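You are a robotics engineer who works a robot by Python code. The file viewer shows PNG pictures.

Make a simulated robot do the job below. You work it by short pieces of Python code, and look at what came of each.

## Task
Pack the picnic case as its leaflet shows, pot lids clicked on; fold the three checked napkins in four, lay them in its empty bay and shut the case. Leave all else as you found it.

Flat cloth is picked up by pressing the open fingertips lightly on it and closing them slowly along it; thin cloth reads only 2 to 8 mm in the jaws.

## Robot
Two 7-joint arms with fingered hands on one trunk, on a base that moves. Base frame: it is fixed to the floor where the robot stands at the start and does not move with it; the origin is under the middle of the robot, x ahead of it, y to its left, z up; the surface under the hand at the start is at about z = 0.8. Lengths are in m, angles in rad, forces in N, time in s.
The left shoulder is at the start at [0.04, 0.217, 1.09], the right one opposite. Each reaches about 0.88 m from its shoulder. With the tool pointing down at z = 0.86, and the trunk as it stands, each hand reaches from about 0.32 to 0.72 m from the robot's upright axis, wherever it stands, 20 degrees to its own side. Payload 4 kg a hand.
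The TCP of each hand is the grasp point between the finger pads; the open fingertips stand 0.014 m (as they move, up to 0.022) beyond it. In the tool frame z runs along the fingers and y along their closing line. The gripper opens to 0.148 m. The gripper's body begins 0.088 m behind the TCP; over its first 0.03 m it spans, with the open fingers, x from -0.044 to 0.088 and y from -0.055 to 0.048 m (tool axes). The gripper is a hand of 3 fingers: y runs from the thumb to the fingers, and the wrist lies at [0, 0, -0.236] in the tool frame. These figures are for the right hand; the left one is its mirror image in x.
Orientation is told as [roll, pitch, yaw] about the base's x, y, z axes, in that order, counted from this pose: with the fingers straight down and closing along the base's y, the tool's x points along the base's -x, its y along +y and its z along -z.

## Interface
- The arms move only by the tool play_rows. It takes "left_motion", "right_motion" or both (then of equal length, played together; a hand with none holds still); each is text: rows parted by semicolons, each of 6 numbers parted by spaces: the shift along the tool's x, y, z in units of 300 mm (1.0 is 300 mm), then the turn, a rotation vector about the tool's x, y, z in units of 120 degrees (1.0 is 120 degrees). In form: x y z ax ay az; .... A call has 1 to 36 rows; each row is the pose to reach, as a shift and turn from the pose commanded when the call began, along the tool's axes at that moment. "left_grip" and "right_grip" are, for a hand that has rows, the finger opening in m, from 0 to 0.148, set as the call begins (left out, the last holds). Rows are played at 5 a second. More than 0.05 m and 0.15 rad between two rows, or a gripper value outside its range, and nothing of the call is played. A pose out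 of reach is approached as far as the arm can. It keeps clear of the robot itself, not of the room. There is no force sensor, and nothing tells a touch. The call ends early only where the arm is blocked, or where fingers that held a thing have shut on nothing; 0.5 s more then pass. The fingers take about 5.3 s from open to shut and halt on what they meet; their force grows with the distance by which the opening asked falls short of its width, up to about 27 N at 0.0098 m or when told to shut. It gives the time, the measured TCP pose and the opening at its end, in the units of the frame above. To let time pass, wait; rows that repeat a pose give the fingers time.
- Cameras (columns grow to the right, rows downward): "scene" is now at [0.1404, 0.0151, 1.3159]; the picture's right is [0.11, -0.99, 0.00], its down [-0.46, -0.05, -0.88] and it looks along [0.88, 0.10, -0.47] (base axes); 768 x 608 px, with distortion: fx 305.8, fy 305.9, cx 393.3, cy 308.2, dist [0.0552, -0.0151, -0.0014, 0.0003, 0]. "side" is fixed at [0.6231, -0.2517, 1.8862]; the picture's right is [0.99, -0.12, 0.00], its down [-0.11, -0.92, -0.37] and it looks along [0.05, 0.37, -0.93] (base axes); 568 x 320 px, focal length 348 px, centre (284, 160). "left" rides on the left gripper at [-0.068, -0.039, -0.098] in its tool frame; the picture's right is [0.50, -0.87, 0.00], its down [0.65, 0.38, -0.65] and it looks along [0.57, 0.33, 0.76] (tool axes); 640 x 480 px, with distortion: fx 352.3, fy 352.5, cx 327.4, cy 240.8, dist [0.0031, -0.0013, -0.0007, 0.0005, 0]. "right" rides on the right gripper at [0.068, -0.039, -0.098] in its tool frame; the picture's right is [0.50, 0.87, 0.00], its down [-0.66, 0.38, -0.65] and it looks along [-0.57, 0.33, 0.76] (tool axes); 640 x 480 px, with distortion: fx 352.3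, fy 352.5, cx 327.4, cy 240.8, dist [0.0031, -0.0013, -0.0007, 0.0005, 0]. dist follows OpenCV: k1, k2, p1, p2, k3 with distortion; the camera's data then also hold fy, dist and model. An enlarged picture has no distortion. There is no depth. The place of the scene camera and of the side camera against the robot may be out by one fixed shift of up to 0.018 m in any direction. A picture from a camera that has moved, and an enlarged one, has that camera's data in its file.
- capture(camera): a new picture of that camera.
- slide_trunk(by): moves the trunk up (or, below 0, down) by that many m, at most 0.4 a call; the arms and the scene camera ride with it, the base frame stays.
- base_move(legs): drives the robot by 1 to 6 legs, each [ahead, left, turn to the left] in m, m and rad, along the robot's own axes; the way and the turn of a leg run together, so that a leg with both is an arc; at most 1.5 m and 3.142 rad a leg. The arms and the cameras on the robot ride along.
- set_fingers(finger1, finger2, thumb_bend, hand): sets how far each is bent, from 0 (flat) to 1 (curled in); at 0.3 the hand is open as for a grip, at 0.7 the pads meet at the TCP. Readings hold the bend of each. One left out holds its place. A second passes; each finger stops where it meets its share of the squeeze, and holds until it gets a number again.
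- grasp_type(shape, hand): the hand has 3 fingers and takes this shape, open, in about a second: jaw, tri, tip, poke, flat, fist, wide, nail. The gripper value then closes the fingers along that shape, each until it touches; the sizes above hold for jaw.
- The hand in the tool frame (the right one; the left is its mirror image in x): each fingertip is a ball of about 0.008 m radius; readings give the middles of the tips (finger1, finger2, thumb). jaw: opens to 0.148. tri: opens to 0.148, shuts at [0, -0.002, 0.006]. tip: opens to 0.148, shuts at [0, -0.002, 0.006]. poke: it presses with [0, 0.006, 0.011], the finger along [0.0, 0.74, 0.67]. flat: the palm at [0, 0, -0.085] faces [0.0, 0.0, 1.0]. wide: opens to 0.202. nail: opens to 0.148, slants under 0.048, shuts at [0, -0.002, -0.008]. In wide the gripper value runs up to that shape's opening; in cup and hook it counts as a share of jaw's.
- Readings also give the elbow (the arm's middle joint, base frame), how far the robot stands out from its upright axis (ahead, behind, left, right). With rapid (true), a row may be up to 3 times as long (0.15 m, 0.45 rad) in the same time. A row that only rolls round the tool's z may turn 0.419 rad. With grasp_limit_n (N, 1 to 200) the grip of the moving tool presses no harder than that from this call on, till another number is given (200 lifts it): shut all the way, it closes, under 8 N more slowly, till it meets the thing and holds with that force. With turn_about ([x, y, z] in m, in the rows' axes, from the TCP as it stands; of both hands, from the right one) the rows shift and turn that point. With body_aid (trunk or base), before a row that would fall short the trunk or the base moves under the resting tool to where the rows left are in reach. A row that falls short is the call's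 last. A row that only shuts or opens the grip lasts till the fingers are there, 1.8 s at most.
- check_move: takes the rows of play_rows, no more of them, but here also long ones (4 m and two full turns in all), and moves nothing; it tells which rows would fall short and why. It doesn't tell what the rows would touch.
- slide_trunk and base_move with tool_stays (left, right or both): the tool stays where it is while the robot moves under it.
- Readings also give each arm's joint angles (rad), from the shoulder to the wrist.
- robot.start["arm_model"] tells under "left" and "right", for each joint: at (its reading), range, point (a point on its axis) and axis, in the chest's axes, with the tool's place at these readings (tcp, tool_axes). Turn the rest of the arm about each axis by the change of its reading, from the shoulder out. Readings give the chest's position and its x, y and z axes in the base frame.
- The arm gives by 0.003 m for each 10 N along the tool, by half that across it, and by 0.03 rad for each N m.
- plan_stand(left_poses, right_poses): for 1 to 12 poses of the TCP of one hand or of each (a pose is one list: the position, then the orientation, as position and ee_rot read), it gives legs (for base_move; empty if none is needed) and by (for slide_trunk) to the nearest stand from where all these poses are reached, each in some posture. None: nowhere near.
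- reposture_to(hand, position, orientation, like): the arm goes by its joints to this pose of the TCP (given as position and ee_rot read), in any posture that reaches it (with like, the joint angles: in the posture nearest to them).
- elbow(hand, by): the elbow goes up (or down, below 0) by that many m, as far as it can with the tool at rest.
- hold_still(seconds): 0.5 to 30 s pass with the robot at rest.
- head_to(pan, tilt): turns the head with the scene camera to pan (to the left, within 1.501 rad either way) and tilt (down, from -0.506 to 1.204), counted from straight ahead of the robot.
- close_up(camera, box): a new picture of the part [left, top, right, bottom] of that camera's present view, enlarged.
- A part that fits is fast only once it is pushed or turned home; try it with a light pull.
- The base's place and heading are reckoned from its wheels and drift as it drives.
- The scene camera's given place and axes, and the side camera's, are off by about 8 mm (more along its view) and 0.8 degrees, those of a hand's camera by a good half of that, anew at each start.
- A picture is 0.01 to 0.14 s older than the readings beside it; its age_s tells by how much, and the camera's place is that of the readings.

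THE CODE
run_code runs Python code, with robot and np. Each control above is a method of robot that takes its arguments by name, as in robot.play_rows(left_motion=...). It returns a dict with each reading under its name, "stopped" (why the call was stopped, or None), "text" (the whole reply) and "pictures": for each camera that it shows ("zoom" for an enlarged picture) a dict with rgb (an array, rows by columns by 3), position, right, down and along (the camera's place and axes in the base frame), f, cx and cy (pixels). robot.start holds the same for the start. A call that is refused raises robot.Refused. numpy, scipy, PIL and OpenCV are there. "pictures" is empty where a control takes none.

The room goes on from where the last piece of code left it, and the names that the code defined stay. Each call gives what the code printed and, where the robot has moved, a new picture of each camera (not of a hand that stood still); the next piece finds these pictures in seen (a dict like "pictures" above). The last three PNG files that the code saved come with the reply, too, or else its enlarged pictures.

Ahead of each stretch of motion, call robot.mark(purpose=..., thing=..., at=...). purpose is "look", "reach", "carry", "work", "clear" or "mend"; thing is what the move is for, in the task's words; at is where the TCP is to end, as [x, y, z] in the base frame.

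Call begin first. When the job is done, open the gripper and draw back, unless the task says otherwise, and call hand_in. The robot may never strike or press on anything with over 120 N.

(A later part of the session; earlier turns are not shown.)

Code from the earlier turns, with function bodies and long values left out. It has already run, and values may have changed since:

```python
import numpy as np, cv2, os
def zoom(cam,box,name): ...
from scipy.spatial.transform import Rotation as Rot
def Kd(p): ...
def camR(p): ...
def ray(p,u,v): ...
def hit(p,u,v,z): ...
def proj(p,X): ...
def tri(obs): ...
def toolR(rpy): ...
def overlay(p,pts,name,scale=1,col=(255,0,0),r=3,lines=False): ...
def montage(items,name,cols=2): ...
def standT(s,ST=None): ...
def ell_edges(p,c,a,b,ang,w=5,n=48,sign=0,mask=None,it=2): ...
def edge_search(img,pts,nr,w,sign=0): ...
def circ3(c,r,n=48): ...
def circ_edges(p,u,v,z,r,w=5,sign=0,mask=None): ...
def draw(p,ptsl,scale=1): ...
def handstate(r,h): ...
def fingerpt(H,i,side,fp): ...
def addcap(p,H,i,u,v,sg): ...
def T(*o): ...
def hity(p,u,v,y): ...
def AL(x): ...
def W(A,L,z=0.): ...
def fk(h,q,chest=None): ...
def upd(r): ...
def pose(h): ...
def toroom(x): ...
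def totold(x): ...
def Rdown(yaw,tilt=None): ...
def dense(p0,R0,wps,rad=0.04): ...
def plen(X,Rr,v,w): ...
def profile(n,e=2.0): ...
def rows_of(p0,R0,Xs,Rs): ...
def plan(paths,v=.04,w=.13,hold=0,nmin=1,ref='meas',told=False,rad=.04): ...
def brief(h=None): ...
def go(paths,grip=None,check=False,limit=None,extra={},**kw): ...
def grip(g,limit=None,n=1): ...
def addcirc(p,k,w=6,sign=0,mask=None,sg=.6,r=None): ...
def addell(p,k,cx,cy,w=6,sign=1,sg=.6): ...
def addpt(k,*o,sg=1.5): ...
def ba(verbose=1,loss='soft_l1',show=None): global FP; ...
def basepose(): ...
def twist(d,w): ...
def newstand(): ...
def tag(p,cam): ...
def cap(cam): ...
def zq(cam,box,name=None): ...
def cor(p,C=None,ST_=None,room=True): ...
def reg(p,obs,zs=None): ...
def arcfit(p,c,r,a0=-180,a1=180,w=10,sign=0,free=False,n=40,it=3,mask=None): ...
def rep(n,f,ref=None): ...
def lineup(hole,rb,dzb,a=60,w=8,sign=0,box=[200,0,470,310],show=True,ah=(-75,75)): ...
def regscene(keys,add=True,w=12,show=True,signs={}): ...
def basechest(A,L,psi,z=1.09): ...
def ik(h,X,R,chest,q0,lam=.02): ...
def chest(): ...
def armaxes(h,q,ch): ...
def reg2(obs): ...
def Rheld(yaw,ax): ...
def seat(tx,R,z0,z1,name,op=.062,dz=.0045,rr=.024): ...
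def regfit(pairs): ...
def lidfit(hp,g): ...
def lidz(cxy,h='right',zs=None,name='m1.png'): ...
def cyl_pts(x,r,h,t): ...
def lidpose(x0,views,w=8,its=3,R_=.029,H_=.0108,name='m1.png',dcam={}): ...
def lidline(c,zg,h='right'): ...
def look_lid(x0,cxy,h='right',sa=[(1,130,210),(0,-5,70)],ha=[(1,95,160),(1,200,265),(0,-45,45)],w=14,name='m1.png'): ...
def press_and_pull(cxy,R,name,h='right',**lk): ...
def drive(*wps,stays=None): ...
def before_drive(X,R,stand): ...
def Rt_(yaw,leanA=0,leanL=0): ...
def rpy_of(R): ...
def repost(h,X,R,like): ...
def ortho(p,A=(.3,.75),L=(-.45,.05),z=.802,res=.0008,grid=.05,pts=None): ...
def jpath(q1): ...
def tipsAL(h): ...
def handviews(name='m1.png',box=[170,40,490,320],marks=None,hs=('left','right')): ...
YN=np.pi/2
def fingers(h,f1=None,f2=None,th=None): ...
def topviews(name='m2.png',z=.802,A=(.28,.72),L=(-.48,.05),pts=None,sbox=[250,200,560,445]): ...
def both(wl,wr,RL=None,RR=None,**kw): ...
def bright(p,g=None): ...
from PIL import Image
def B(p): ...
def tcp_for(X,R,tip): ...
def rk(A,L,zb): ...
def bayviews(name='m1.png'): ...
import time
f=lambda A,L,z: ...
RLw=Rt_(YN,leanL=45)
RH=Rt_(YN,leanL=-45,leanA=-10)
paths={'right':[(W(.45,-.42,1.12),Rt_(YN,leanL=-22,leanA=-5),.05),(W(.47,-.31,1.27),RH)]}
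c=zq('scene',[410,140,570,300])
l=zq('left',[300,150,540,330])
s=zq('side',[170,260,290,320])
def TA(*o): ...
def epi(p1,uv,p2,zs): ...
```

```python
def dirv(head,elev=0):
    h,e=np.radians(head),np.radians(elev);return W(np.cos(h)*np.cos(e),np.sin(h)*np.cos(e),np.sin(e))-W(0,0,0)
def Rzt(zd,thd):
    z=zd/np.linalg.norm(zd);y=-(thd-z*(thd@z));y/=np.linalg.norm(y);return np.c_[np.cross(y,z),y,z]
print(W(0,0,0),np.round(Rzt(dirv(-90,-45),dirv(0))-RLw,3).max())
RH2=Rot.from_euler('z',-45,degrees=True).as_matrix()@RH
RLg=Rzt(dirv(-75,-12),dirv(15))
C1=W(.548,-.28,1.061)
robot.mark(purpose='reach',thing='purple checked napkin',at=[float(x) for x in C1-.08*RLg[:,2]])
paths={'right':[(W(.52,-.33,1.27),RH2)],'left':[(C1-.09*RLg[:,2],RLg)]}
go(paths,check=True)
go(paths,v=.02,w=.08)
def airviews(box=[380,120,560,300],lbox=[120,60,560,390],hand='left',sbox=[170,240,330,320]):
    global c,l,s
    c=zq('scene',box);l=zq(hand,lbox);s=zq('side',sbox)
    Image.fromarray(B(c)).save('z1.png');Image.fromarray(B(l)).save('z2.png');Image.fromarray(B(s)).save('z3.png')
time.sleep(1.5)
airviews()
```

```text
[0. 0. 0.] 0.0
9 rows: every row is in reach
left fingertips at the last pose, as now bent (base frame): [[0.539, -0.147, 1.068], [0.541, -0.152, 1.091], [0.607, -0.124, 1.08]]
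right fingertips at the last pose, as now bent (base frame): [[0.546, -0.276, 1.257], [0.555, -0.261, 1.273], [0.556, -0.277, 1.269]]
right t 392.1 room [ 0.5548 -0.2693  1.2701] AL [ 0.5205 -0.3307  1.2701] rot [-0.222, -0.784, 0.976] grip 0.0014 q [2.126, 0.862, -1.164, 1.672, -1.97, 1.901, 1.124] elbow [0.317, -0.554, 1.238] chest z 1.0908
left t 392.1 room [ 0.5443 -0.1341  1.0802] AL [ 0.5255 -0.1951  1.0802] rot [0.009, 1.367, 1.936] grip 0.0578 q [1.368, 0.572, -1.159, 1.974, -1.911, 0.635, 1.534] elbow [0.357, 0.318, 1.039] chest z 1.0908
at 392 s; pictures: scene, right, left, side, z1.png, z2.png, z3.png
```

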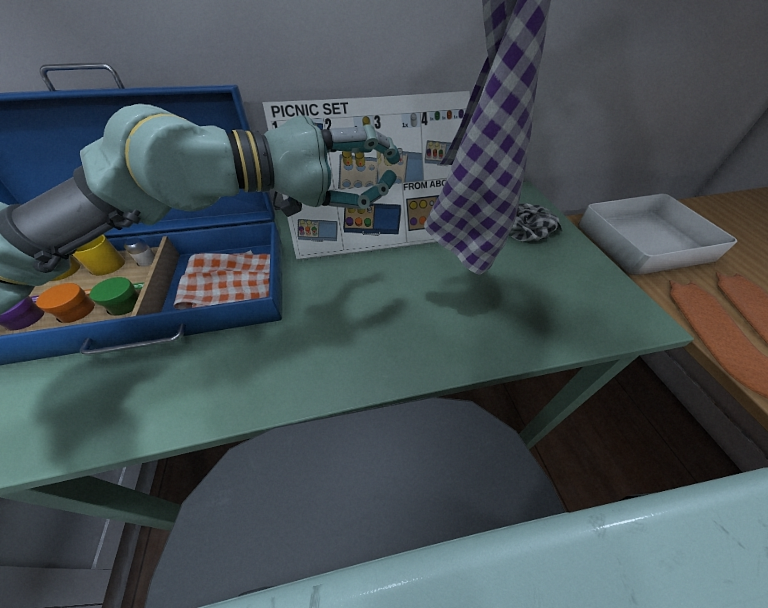

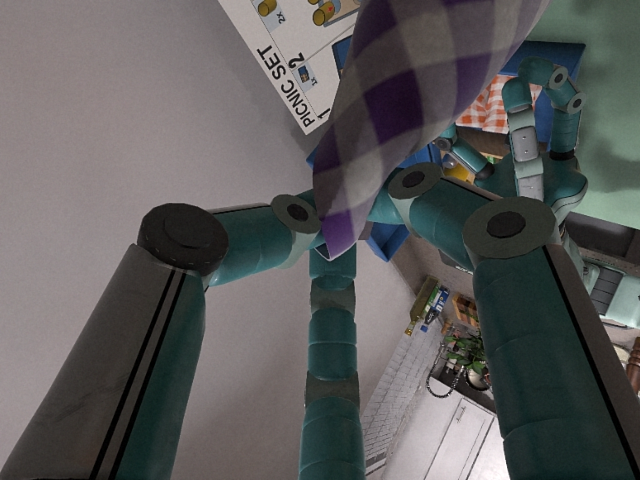

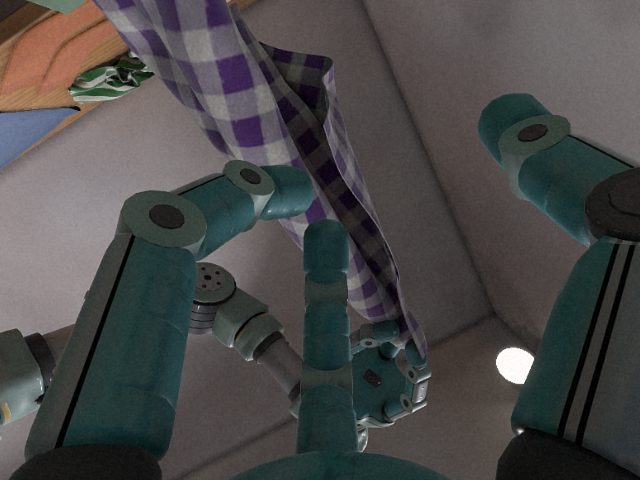

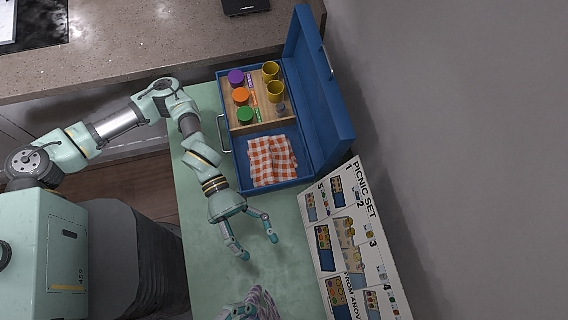

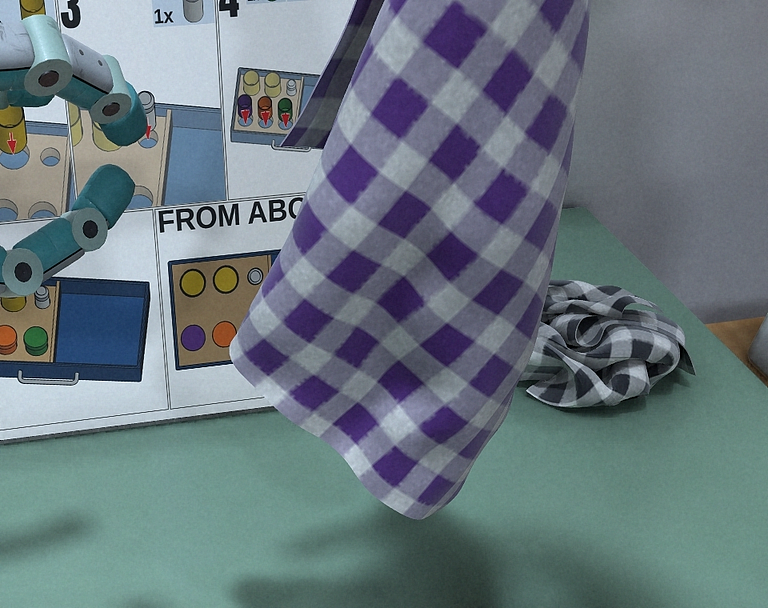

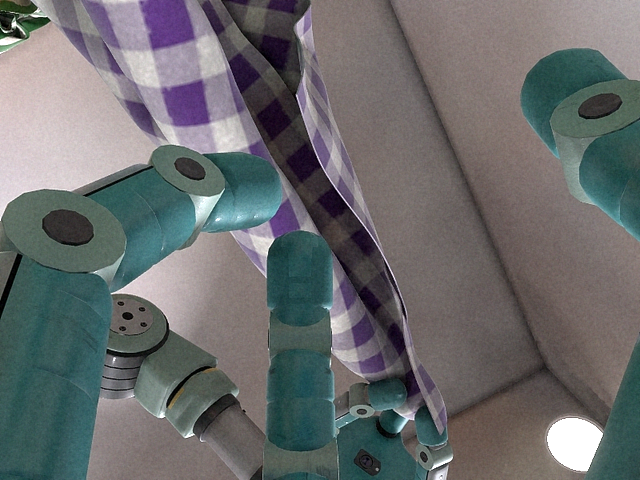

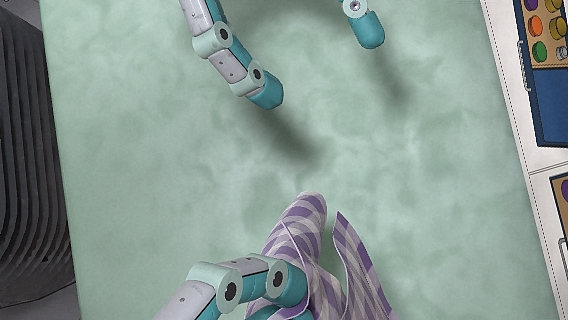

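```python
print('corner1',TA((c,279,147),(l,296,96),(s,337,211)))
print('edge up',TA((l,322,165),(s,333,238)),TA((c,330,68),(l,335,185)))
for uv in [(337,211),(362,245),(390,305)]: print(AL(hit(cor(s),*uv,1.055)))
for uv in [(320,265),(322,240),(285,222),(303,195)]: print('roll',AL(hit(cor(s),*uv,1.07)))
print('roll front scene', AL(hit(cor(c),310,190,1.06)),AL(hit(cor(c),325,145,1.08)))
print(tipsAL('left'))
```

```text
corner1 (array([ 0.545, -0.281,  1.062]), array([0.0004, 0.0007, 0.0007]))
edge up (array([ 0.541, -0.297,  1.095]), array([0.0003, 0.0003])) (array([ 0.539, -0.294,  1.1  ]), array([0.0049, 0.0049]))
[ 0.5455 -0.2813  1.055 ]
[ 0.5564 -0.3044  1.055 ]
[ 0.5656 -0.3418  1.055 ]
roll [ 0.5294 -0.3095  1.07  ]
roll [ 0.5336 -0.296   1.07  ]
roll [ 0.5135 -0.2805  1.07  ]
roll [ 0.5275 -0.2678  1.07  ]
roll front scene [ 0.5098 -0.2829  1.06  ] [ 0.506  -0.2848  1.08  ]
[[ 0.5199 -0.2001  1.0666]
 [ 0.5212 -0.2049  1.09  ]
 [ 0.5904 -0.1845  1.0793]]
at 392 s; pictures: none, as the robot has not moved
```

```python
G=W(.541,-.297,1.073)
go({'left':[(G-.05*RLg[:,2],RLg,.01),(G,RLg)]},v=.012)
airviews(box=[400,110,540,250],lbox=[200,80,480,290])
```

```text
left t 395.5 room [ 0.5717 -0.2339  1.0732] AL [ 0.5414 -0.2975  1.0732] rot [-0.003, 1.358, 1.934] grip 0.0578 q [1.396, 0.298, -1.218, 1.782, -2.138, 0.648, 1.684] elbow [0.4, 0.227, 1.04] chest z 1.0911
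at 396 s; pictures: scene, left, side, z1.png, z2.png, z3.png
```

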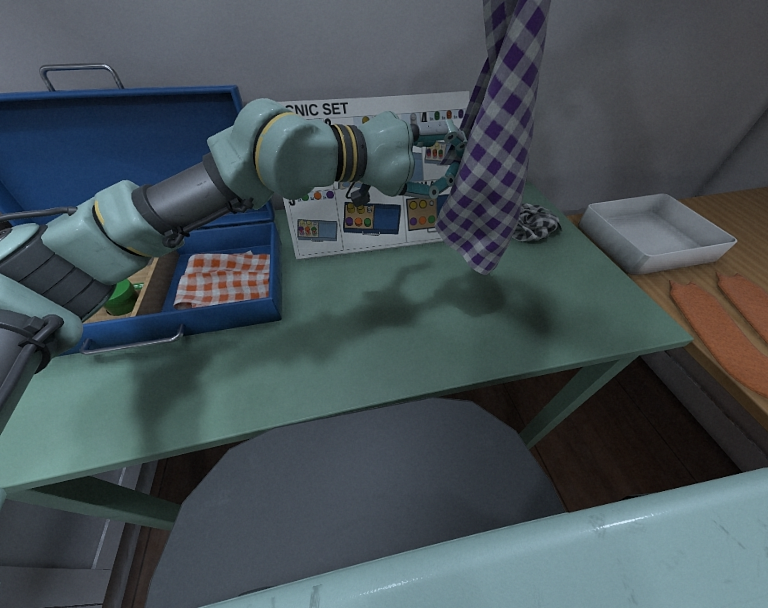

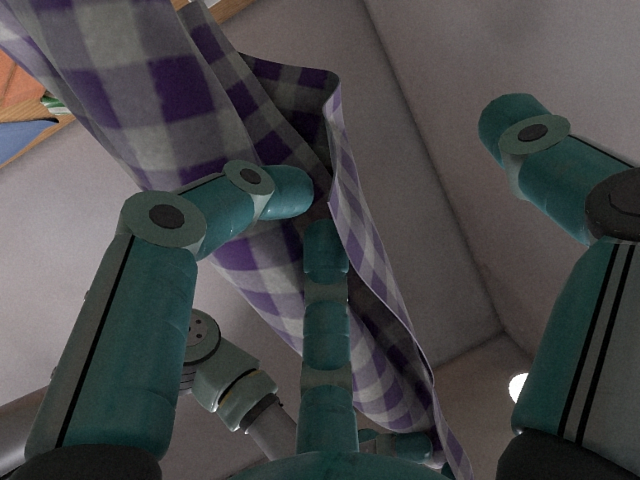

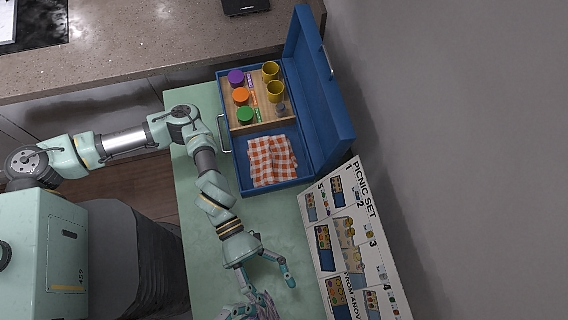

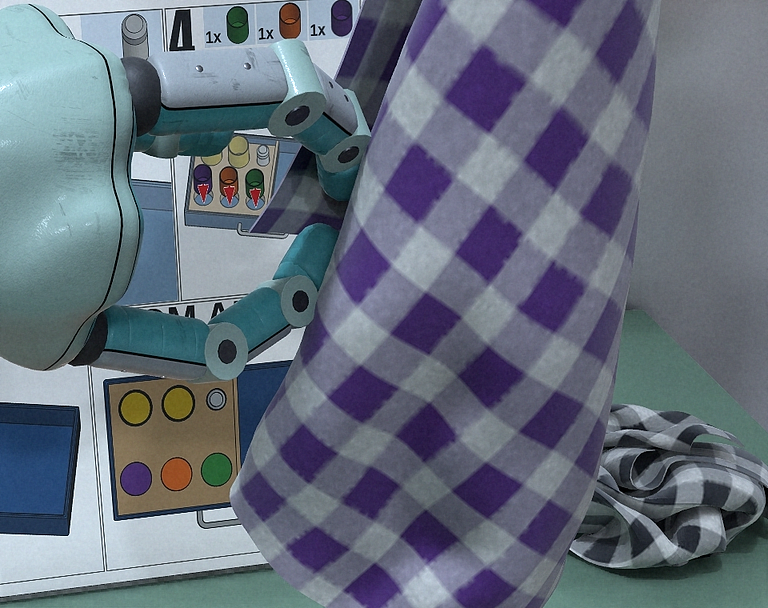

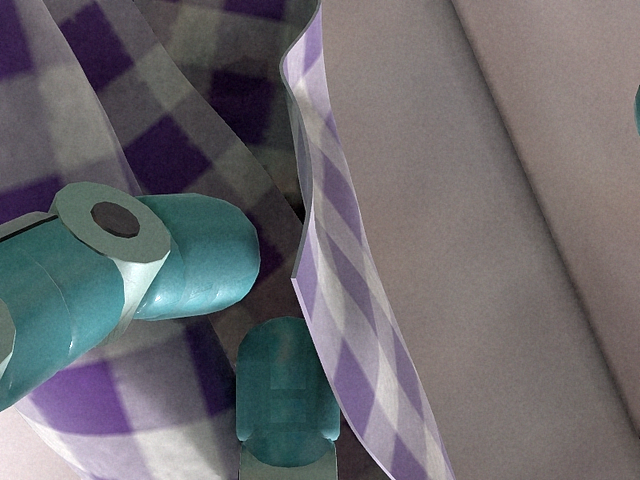

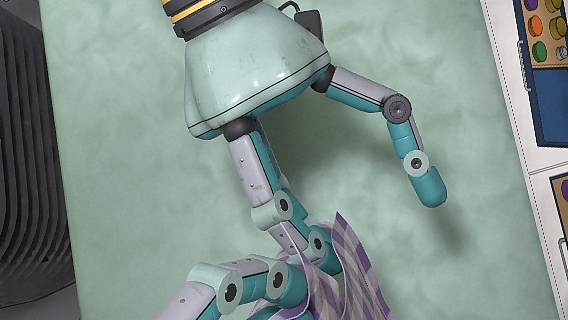

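```python
fingers('left',th=.74)
r=upd(robot.hold_still(seconds=1.0));print(r['left_bend'],r['left_grip_width'])
robot.mark(purpose='work',thing='purple checked napkin',at=[float(x) for x in W(.46,-.19,1.14)])
RLh=Rt_(YN,leanL=15);RRh=Rt_(YN,leanL=-25)
paths={'left':[(W(.52,-.19,1.10),Rt_(YN+.12,leanL=50),.04),(W(.47,-.085,1.14),RLh)],'right':[(W(.50,-.32,1.22),Rt_(YN-.4,leanL=-35,leanA=-15),.04),(W(.47,-.295,1.14),RRh)]}
go(paths,check=True)
go(paths,v=.02,w=.1)
airviews(box=[270,40,570,320],lbox=[120,60,560,390],hand='right')
```

```text
left t 397.3 bend [0.67, 0.67, 0.62] tips [[-0.0126, 0.0067, 0.0061], [0.0113, 0.0067, 0.0062], [0.0002, -0.0257, 0.0079]] w 0.0209 z 1.0736
[0.67, 0.67, 0.73] 0.0017
11 rows: every row is in reach
left fingertips at the last pose, as now bent (base frame): [[0.47, -0.028, 1.13], [0.472, -0.051, 1.137], [0.482, -0.037, 1.137]]
right fingertips at the last pose, as now bent (base frame): [[0.493, -0.255, 1.13], [0.49, -0.233, 1.14], [0.502, -0.245, 1.138]]
left t 401.7 room [ 0.4767 -0.0311  1.1399] AL [ 0.47   -0.0852  1.1399] rot [-0.003, 0.26, 1.669] grip 0.002 q [2.175, 0.394, -1.573, 1.538, -1.539, 1.894, 0.635] elbow [0.331, 0.254, 1.29] chest z 1.0911
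right t 401.7 room [ 0.4998 -0.2401  1.1396] AL [ 0.4692 -0.2954  1.1396] rot [0.002, -0.438, 1.67] grip 0.0014 q [1.988, 0.791, -1.33, 1.597, -1.696, 2.138, 0.258] elbow [0.353, -0.531, 1.211] chest z 1.0911
at 404 s; pictures: scene, right, left, side, z1.png, z2.png, z3.png
```

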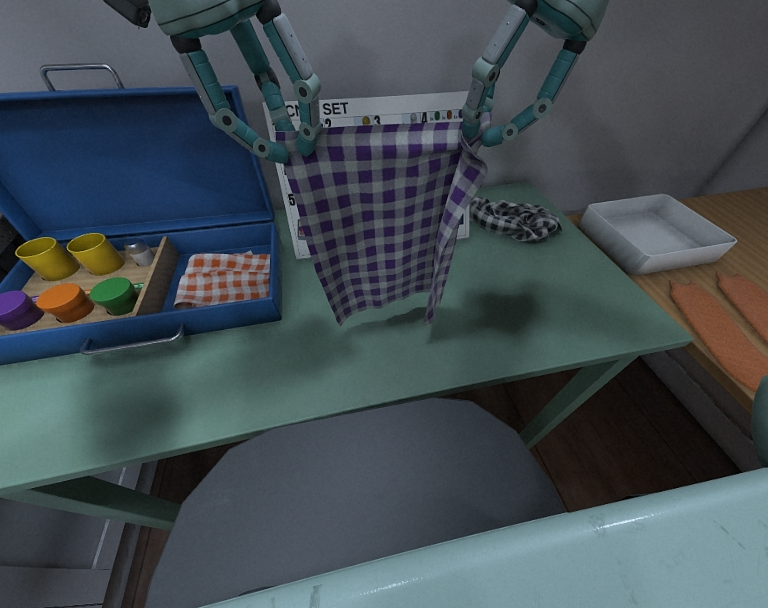

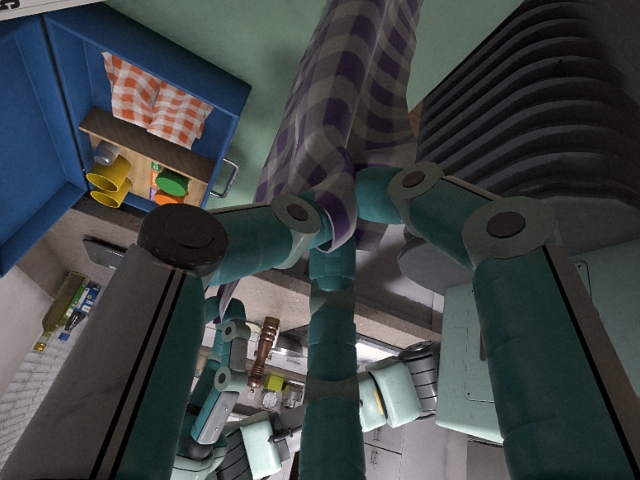

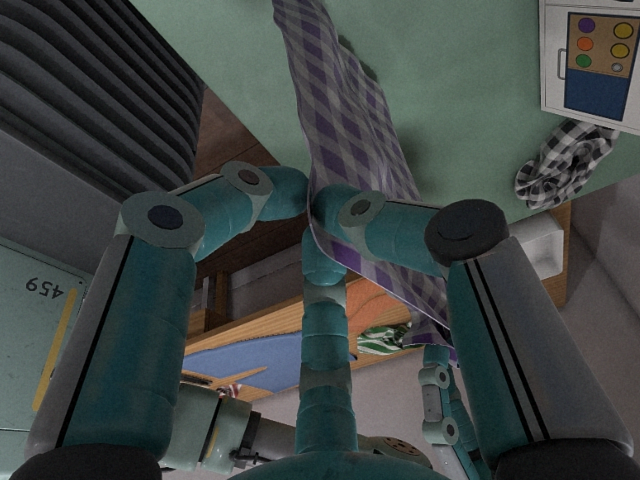

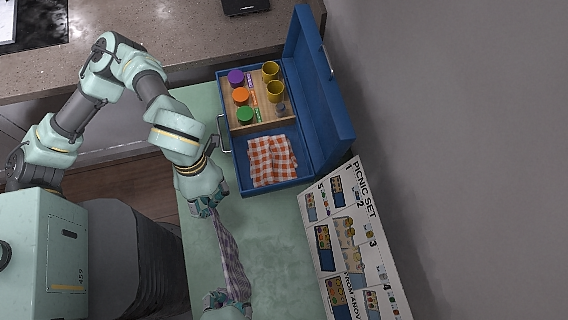

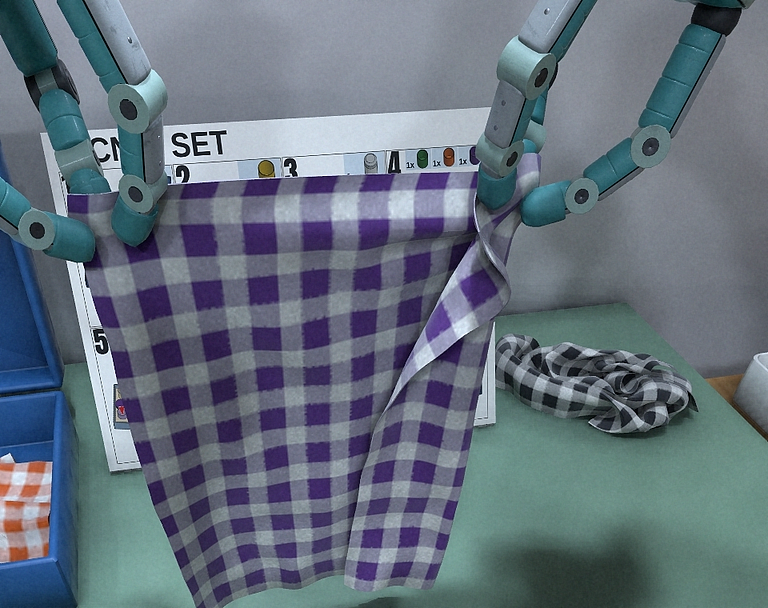

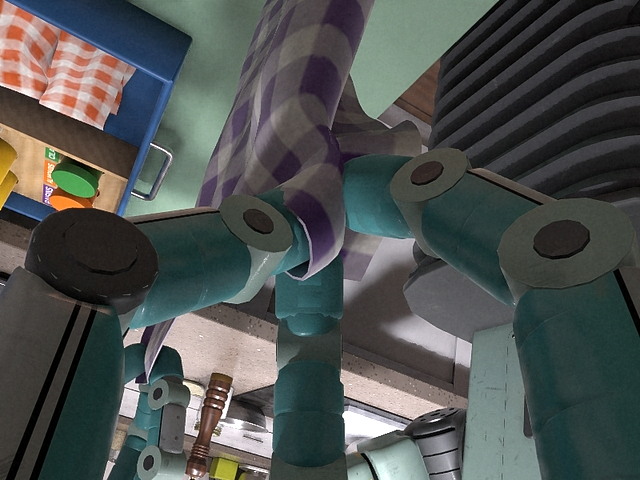

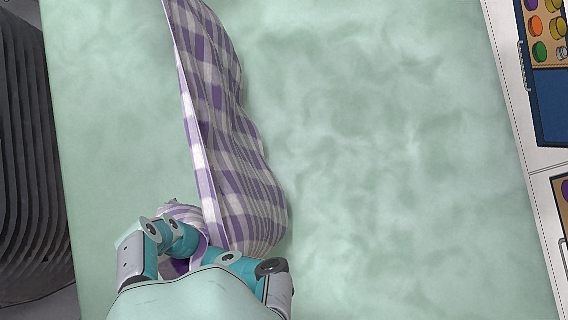

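```python
paths={'right':[(W(.47,-.297,1.14),Rt_(YN+1.3,leanL=-20)),(W(.47,-.305,1.14),Rt_(YN+2.7,leanL=-15))]}
go(paths,check=True)
go(paths,v=.02,w=.14)
airviews(box=[270,40,570,320],lbox=[120,60,560,390],hand='right')
```

```text
23 rows: every row is in reach
right fingertips at the last pose, as now bent (base frame): [[0.511, -0.245, 1.137], [0.504, -0.268, 1.13], [0.498, -0.254, 1.139]]
right t 409.3 room [ 0.5021 -0.2493  1.1404] AL [ 0.4705 -0.3048  1.1404] rot [-0.108, 0.23, -1.929] grip 0.0013 q [2.168, 0.731, -1.574, 1.576, -1.707, 2.168, -2.503] elbow [0.343, -0.514, 1.256] chest z 1.0911
at 409 s; pictures: scene, right, side, z1.png, z2.png, z3.png
```

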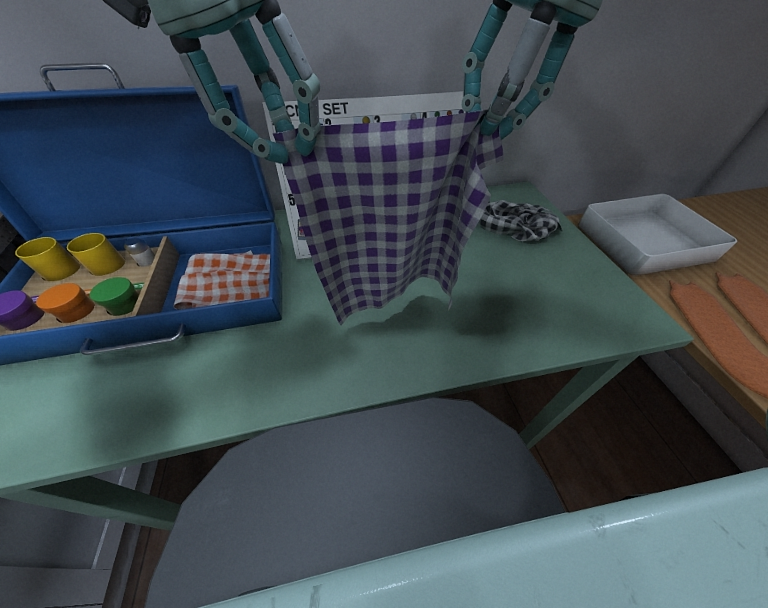

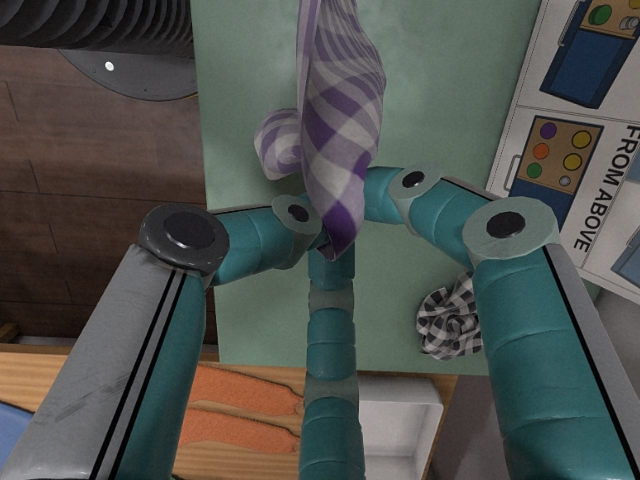

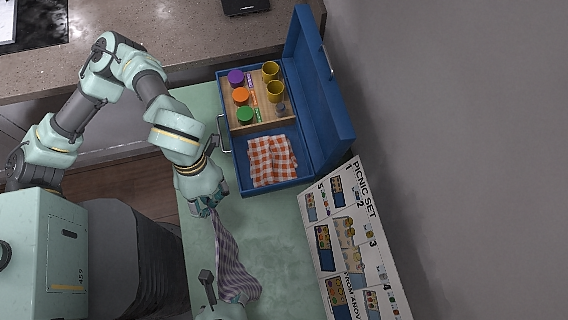

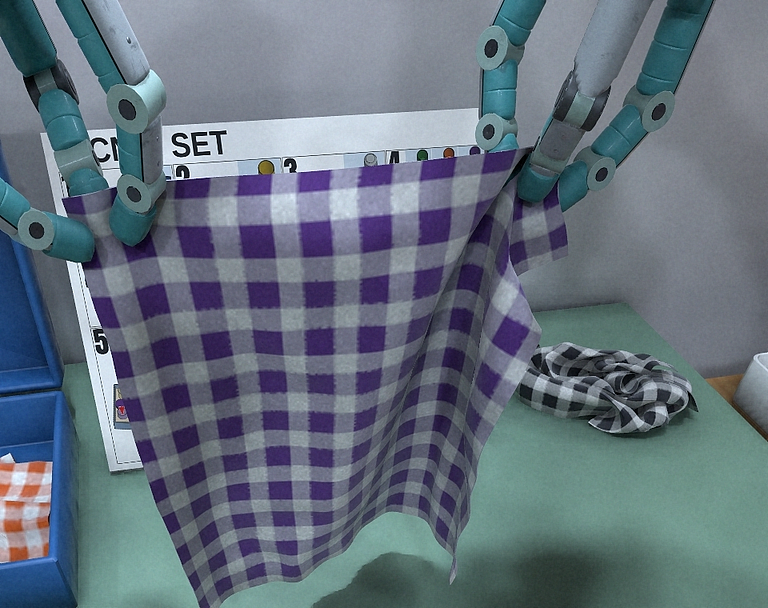

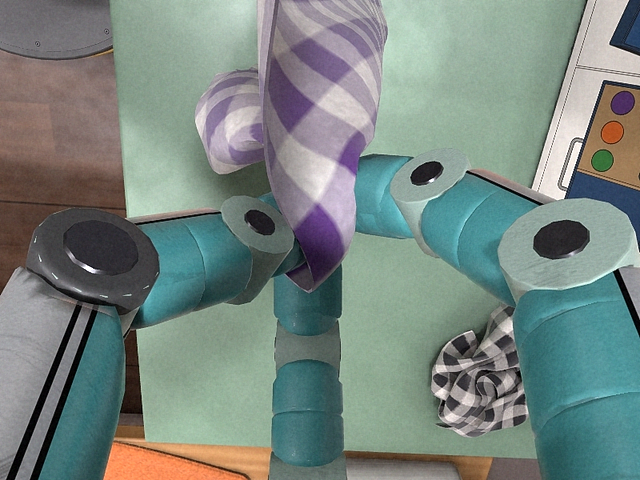

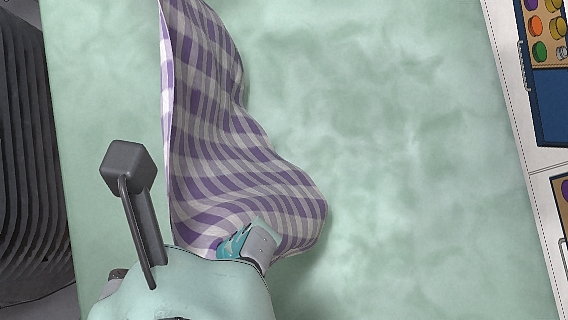

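```python
YR=YN+2.7
robot.mark(purpose='clear',thing='purple checked napkin',at=[float(x) for x in W(.47,-.34,1.02)])
RLt=Rt_(YN,leanL=12,leanA=-10)
p1={'left':[(W(.47,-.135,1.26),RLt)],'right':[(W(.47,-.245,1.085),Rt_(YR,leanL=-45))]}
go(p1,check=True)
go(p1,v=.02,w=.1)
fingers('right',th=.43)
p2={'right':[(W(.47,-.29,1.085),Rt_(YR,leanL=-50),.02),(W(.46,-.34,1.02),Rt_(YR,leanL=-68))]}
go(p2,check=True)
go(p2,v=.02,w=.1)
time.sleep(1.5)
airviews(box=[290,40,560,330],lbox=[0,0,640,480],hand='right',sbox=[150,200,330,320])
```

```text
7 rows: every row is in reach
left fingertips at the last pose, as now bent (base frame): [[0.476, -0.077, 1.25], [0.478, -0.101, 1.255], [0.487, -0.087, 1.257]]
right fingertips at the last pose, as now bent (base frame): [[0.505, -0.185, 1.087], [0.496, -0.202, 1.071], [0.492, -0.194, 1.084]]
left t 412.6 room [ 0.482  -0.0804  1.2598] AL [ 0.4697 -0.1347  1.2598] rot [-0.176, 0.208, 1.646] grip 0.0018 q [2.424, 0.161, -1.625, 1.162, -1.581, 2.082, 0.428] elbow [0.291, 0.167, 1.366] chest z 1.0911
right t 412.6 room [ 0.4945 -0.1893  1.0848] AL [ 0.4697 -0.2443  1.0848] rot [-0.403, 0.696, -2.063] grip 0.0013 q [1.71, 0.902, -1.229, 1.799, -1.396, 1.588, -2.199] elbow [0.35, -0.561, 1.136] chest z 1.0911
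right t 414.4 bend [0.67, 0.67, 0.59] tips [[0.0122, 0.0078, 0.0069], [-0.0119, 0.0065, 0.0056], [0.0009, -0.0332, 0.0068]] w 0.0269 z 1.0847
6 rows: every row is in reach
right fingertips at the last pose, as now bent (base frame): [[0.504, -0.283, 1.026], [0.495, -0.292, 1.006], [0.454, -0.282, 1.035]]
right t 417.1 room [ 0.4959 -0.2853  1.0207] AL [ 0.4603 -0.3398  1.0207] rot [-0.813, 0.991, -2.374] grip 0.0511 q [1.274, 1.196, -1.1, 1.723, -1.005, 1.457, -2.733] elbow [0.266, -0.629, 1.058] chest z 1.0911
at 420 s; pictures: scene, right, left, side, z1.png, z2.png, z3.png
```

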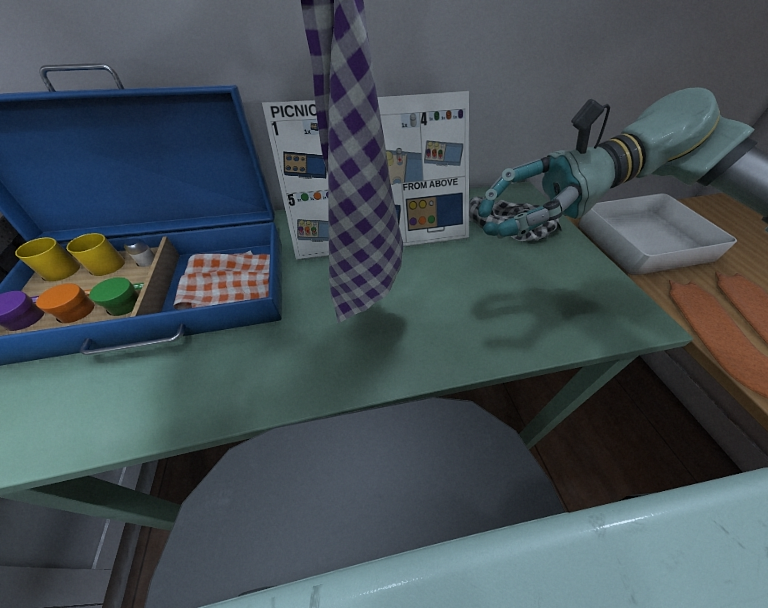

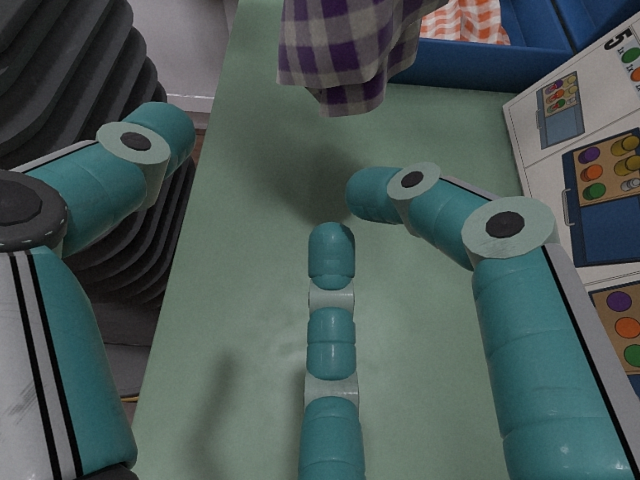

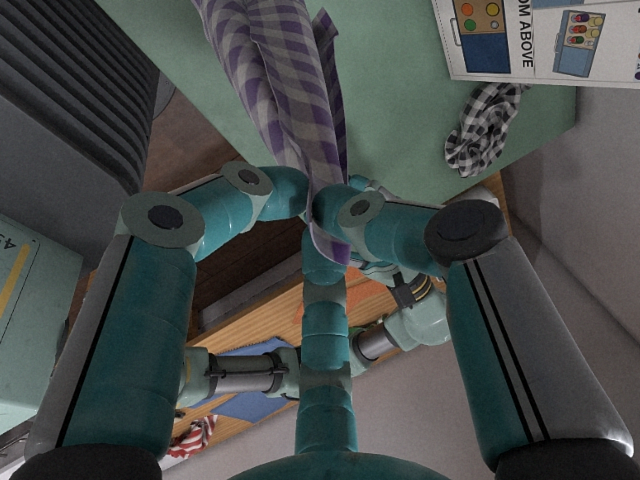

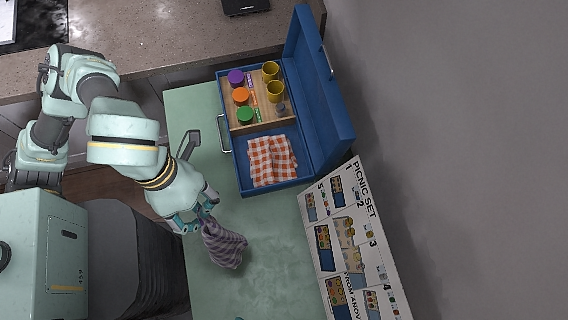

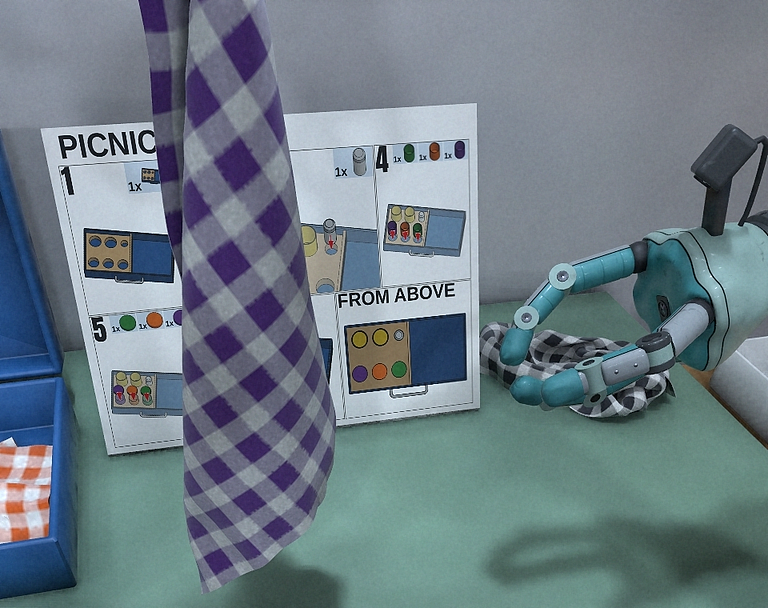

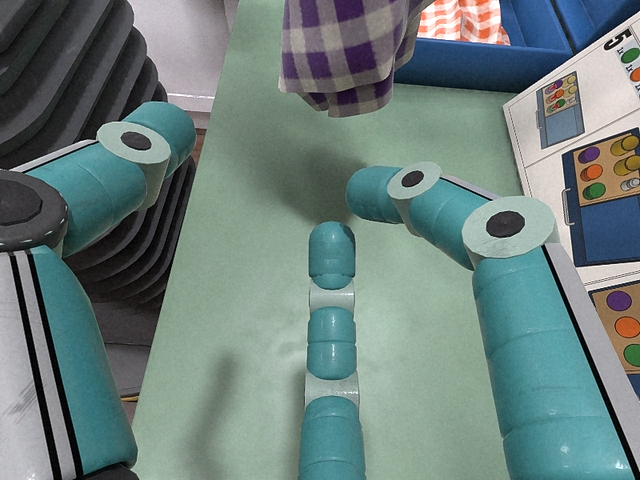

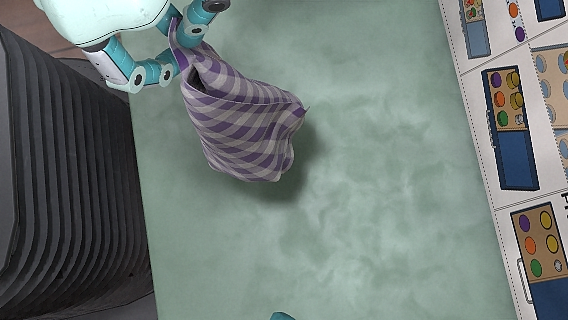

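```python
l=zq('left',[180,0,420,180]);s=zq('side',[190,210,270,280])
Image.fromarray(B(l)).save('z2.png');Image.fromarray(B(s)).resize((1136,640),Image.LANCZOS).save('z3.png')
```

```text
at 421 s; pictures: z2.png, z3.png
```

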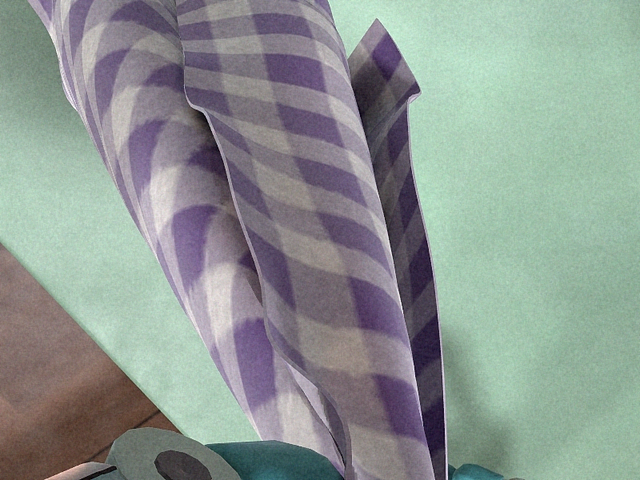

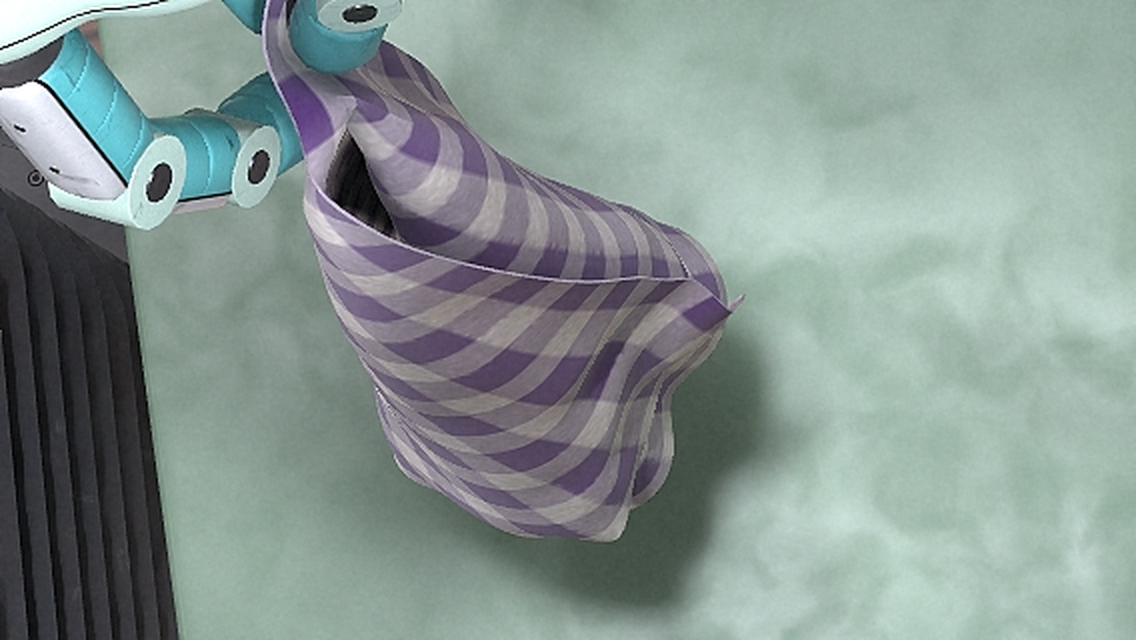

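```python
print('tip',TA((l,377,17),(s,372.5,147)))
print('kink',TA((l,421,94),(s,366,157.5)))
print('kink2',TA((l,407,105),(s,346,140)))
for z in [.96,.98]:
    print(z,[np.round(AL(hit(cor(s),u/2,v/2,z)),3)[:2].tolist() for u,v in [(745,294),(715,340),(670,385),(630,530),(720,270),(680,230)]])
```

```text
tip (array([ 0.528, -0.161,  0.993]), array([0.0006, 0.0006]))
kink (array([ 0.526, -0.173,  1.036]), array([0.001, 0.001]))
kink2 (array([ 0.518, -0.165,  1.056]), array([0.0011, 0.0011]))
0.96 [[0.527, -0.156], [0.516, -0.166], [0.501, -0.175], [0.483, -0.212], [0.521, -0.147], [0.512, -0.133]]
0.98 [[0.528, -0.159], [0.517, -0.169], [0.503, -0.178], [0.485, -0.214], [0.522, -0.151], [0.513, -0.137]]
at 421 s; pictures: none, as the robot has not moved
```

```python
RRg=Rzt(dirv(85,-18),dirv(172,20))
robot.mark(purpose='reach',thing='purple checked napkin',at=[float(x) for x in W(.435,-.275,1.025)])
p1={'left':[(W(.485,-.135,1.26),Rt_(YN-1.15,leanL=12,leanA=-10)),(W(.50,-.135,1.26),Rt_(YN-2.3,leanL=12,leanA=-10))],'right':[(W(.45,-.33,1.02),Rzt(dirv(87,-20),dirv(172,22))),(W(.435,-.275,1.025),RRg)]}
go(p1,check=True)
go(p1,v=.02,w=.13)
time.sleep(2)
airviews(box=[290,140,490,330],lbox=[100,0,500,300],hand='right',sbox=[170,210,290,300])
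```

```text
20 rows: every row is in reach
left fingertips at the last pose, as now bent (base frame): [[0.529, -0.086, 1.257], [0.51, -0.072, 1.251], [0.513, -0.087, 1.257]]
right fingertips at the last pose, as now bent (base frame): [[0.473, -0.222, 1.032], [0.465, -0.229, 1.01], [0.408, -0.219, 1.042]]
left t 425.1 room [ 0.5121 -0.0774  1.2598] AL [ 0.5    -0.1351  1.2598] rot [-0.04, -0.265, -0.627] grip 0.0017 q [2.412, 0.106, -1.695, 1.009, -1.583, 2.108, -2.002] elbow [0.298, 0.148, 1.362] chest z 1.09
right t 425.1 room [ 0.4626 -0.2247  1.0245] AL [ 0.434  -0.2758  1.0245] rot [-0.808, 1.103, -2.417] grip 0.0511 q [1.225, 1.227, -1.101, 2.011, -0.908, 1.049, -2.553] elbow [0.254, -0.634, 1.053] chest z 1.09
at 426 s; pictures: scene, right, left, side, z1.png, z2.png, z3.png
```

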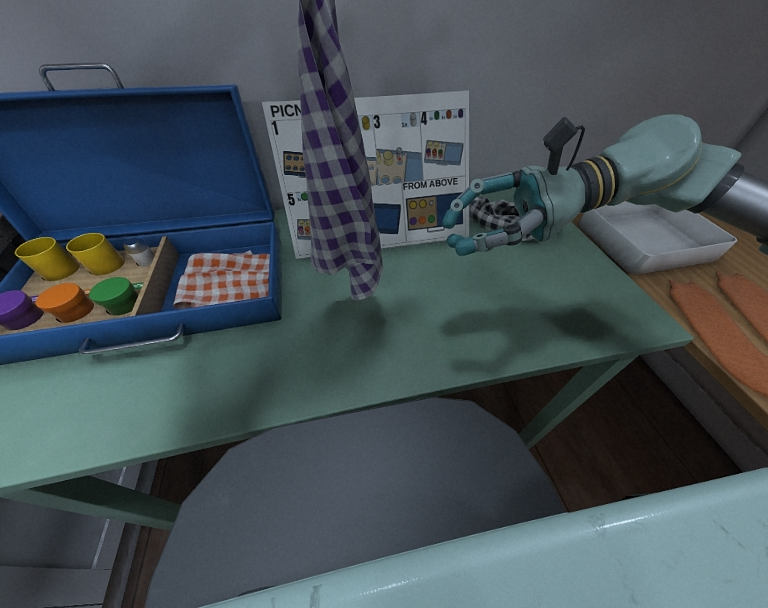

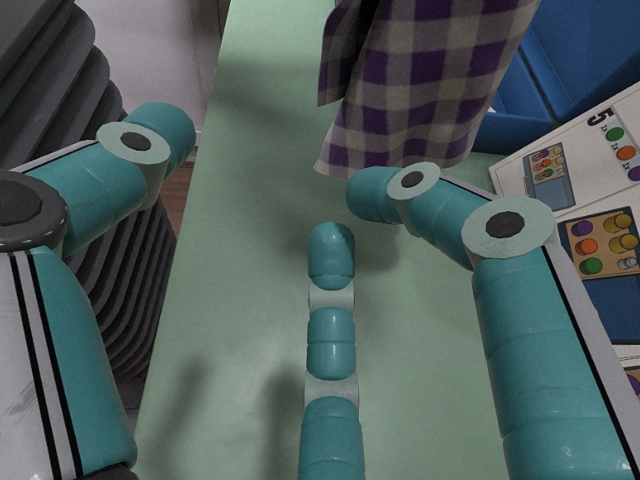

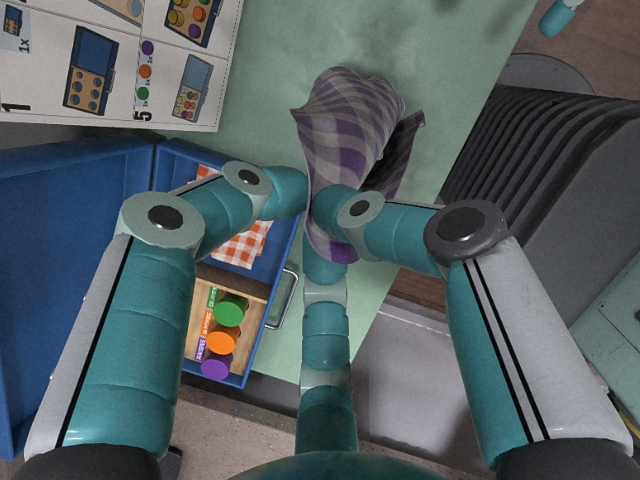

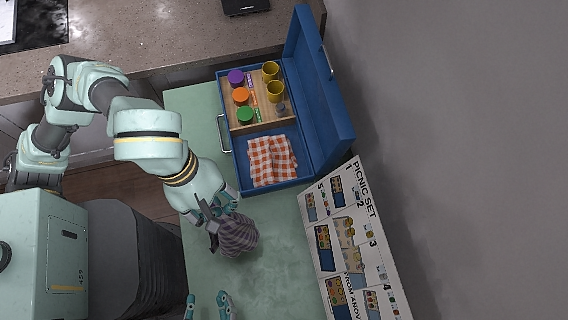

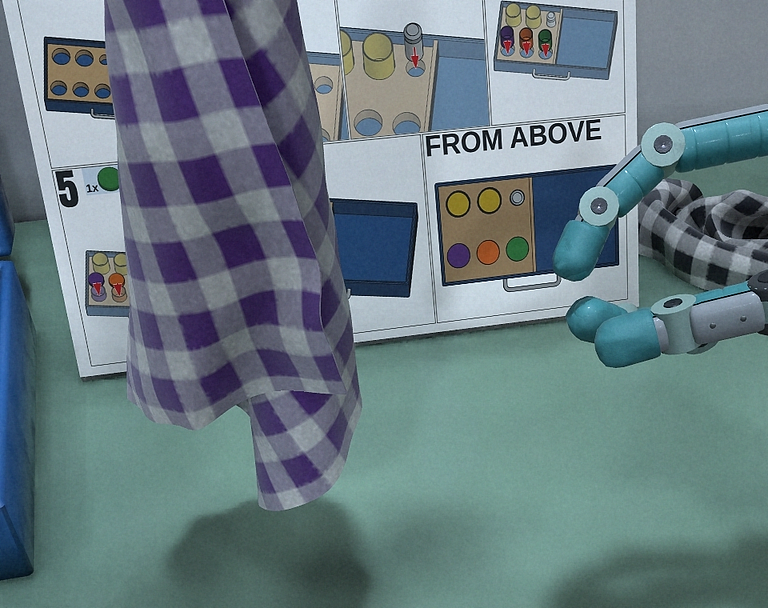

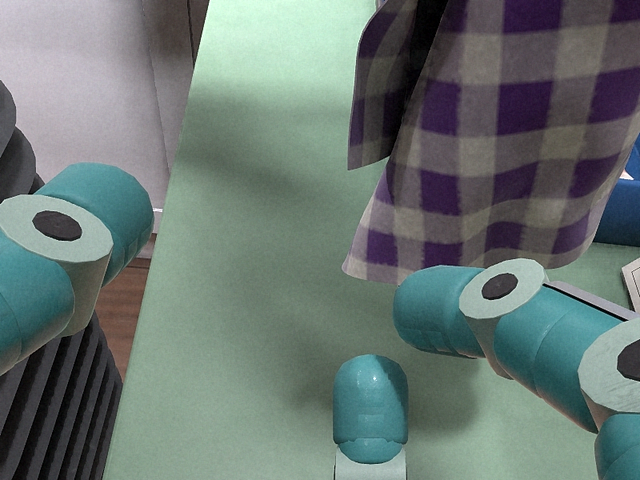

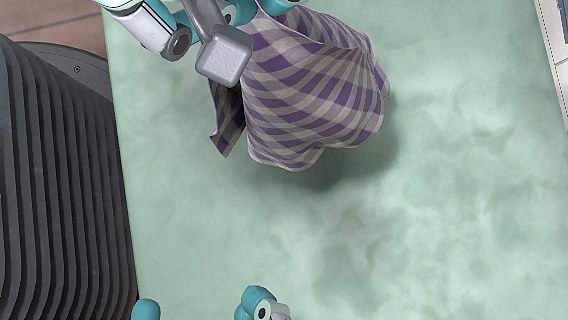

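```python
print('tip',TA((c,342,394),(l,348,170),(s,226,158)))
print('kink',TA((c,322,330),(l,362,35),(s,209,137)))
print('lower edge',TA((c,280,391),(l,388,157),(s,245,125)))
print('upper',TA((c,293,195),(s,213,105)))
print('roll',[np.round(AL(hit(cor(s),u,v,1.0)),3).tolist() for u,v in [(247,110),(248,150),(300,170)]])
```

```text
tip (array([ 0.435, -0.168,  0.985]), array([0.001 , 0.0007, 0.0013]))
kink (array([ 0.433, -0.158,  1.026]), array([0.0032, 0.0034, 0.0005]))
lower edge (array([ 0.452, -0.145,  0.977]), array([0.0031, 0.0015, 0.0035]))
upper (array([ 0.446, -0.151,  1.075]), array([0.0027, 0.0027]))
roll [[0.457, -0.142, 1.0], [0.453, -0.169, 1.0], [0.486, -0.191, 1.0]]
at 426 s; pictures: none, as the robot has not moved
```

```python
RRg=Rzt(dirv(70,-16),dirv(160,12))
G=W(.446,-.157,1.001)
p1={'right':[(G-.055*RRg[:,2],RRg,.02),(G,RRg)]}
go(p1,check=True)
go(p1,v=.013,w=.08)
airviews(box=[300,170,460,310],lbox=[180,60,460,270],hand='right',sbox=[170,210,290,300])
```

```text
6 rows: every row is in reach
right fingertips at the last pose, as now bent (base frame): [[0.474, -0.105, 1.01], [0.468, -0.11, 0.988], [0.41, -0.088, 1.012]]
right t 429.3 room [ 0.4622 -0.1054  1.0024] AL [ 0.4473 -0.1573  1.0024] rot [-0.625, 1.229, -2.482] grip 0.0511 q [1.361, 1.038, -1.395, 2.337, -1.892, 0.403, -1.326] elbow [0.315, -0.595, 1.052] chest z 1.0901
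at 430 s; pictures: scene, right, side, z1.png, z2.png, z3.png
```

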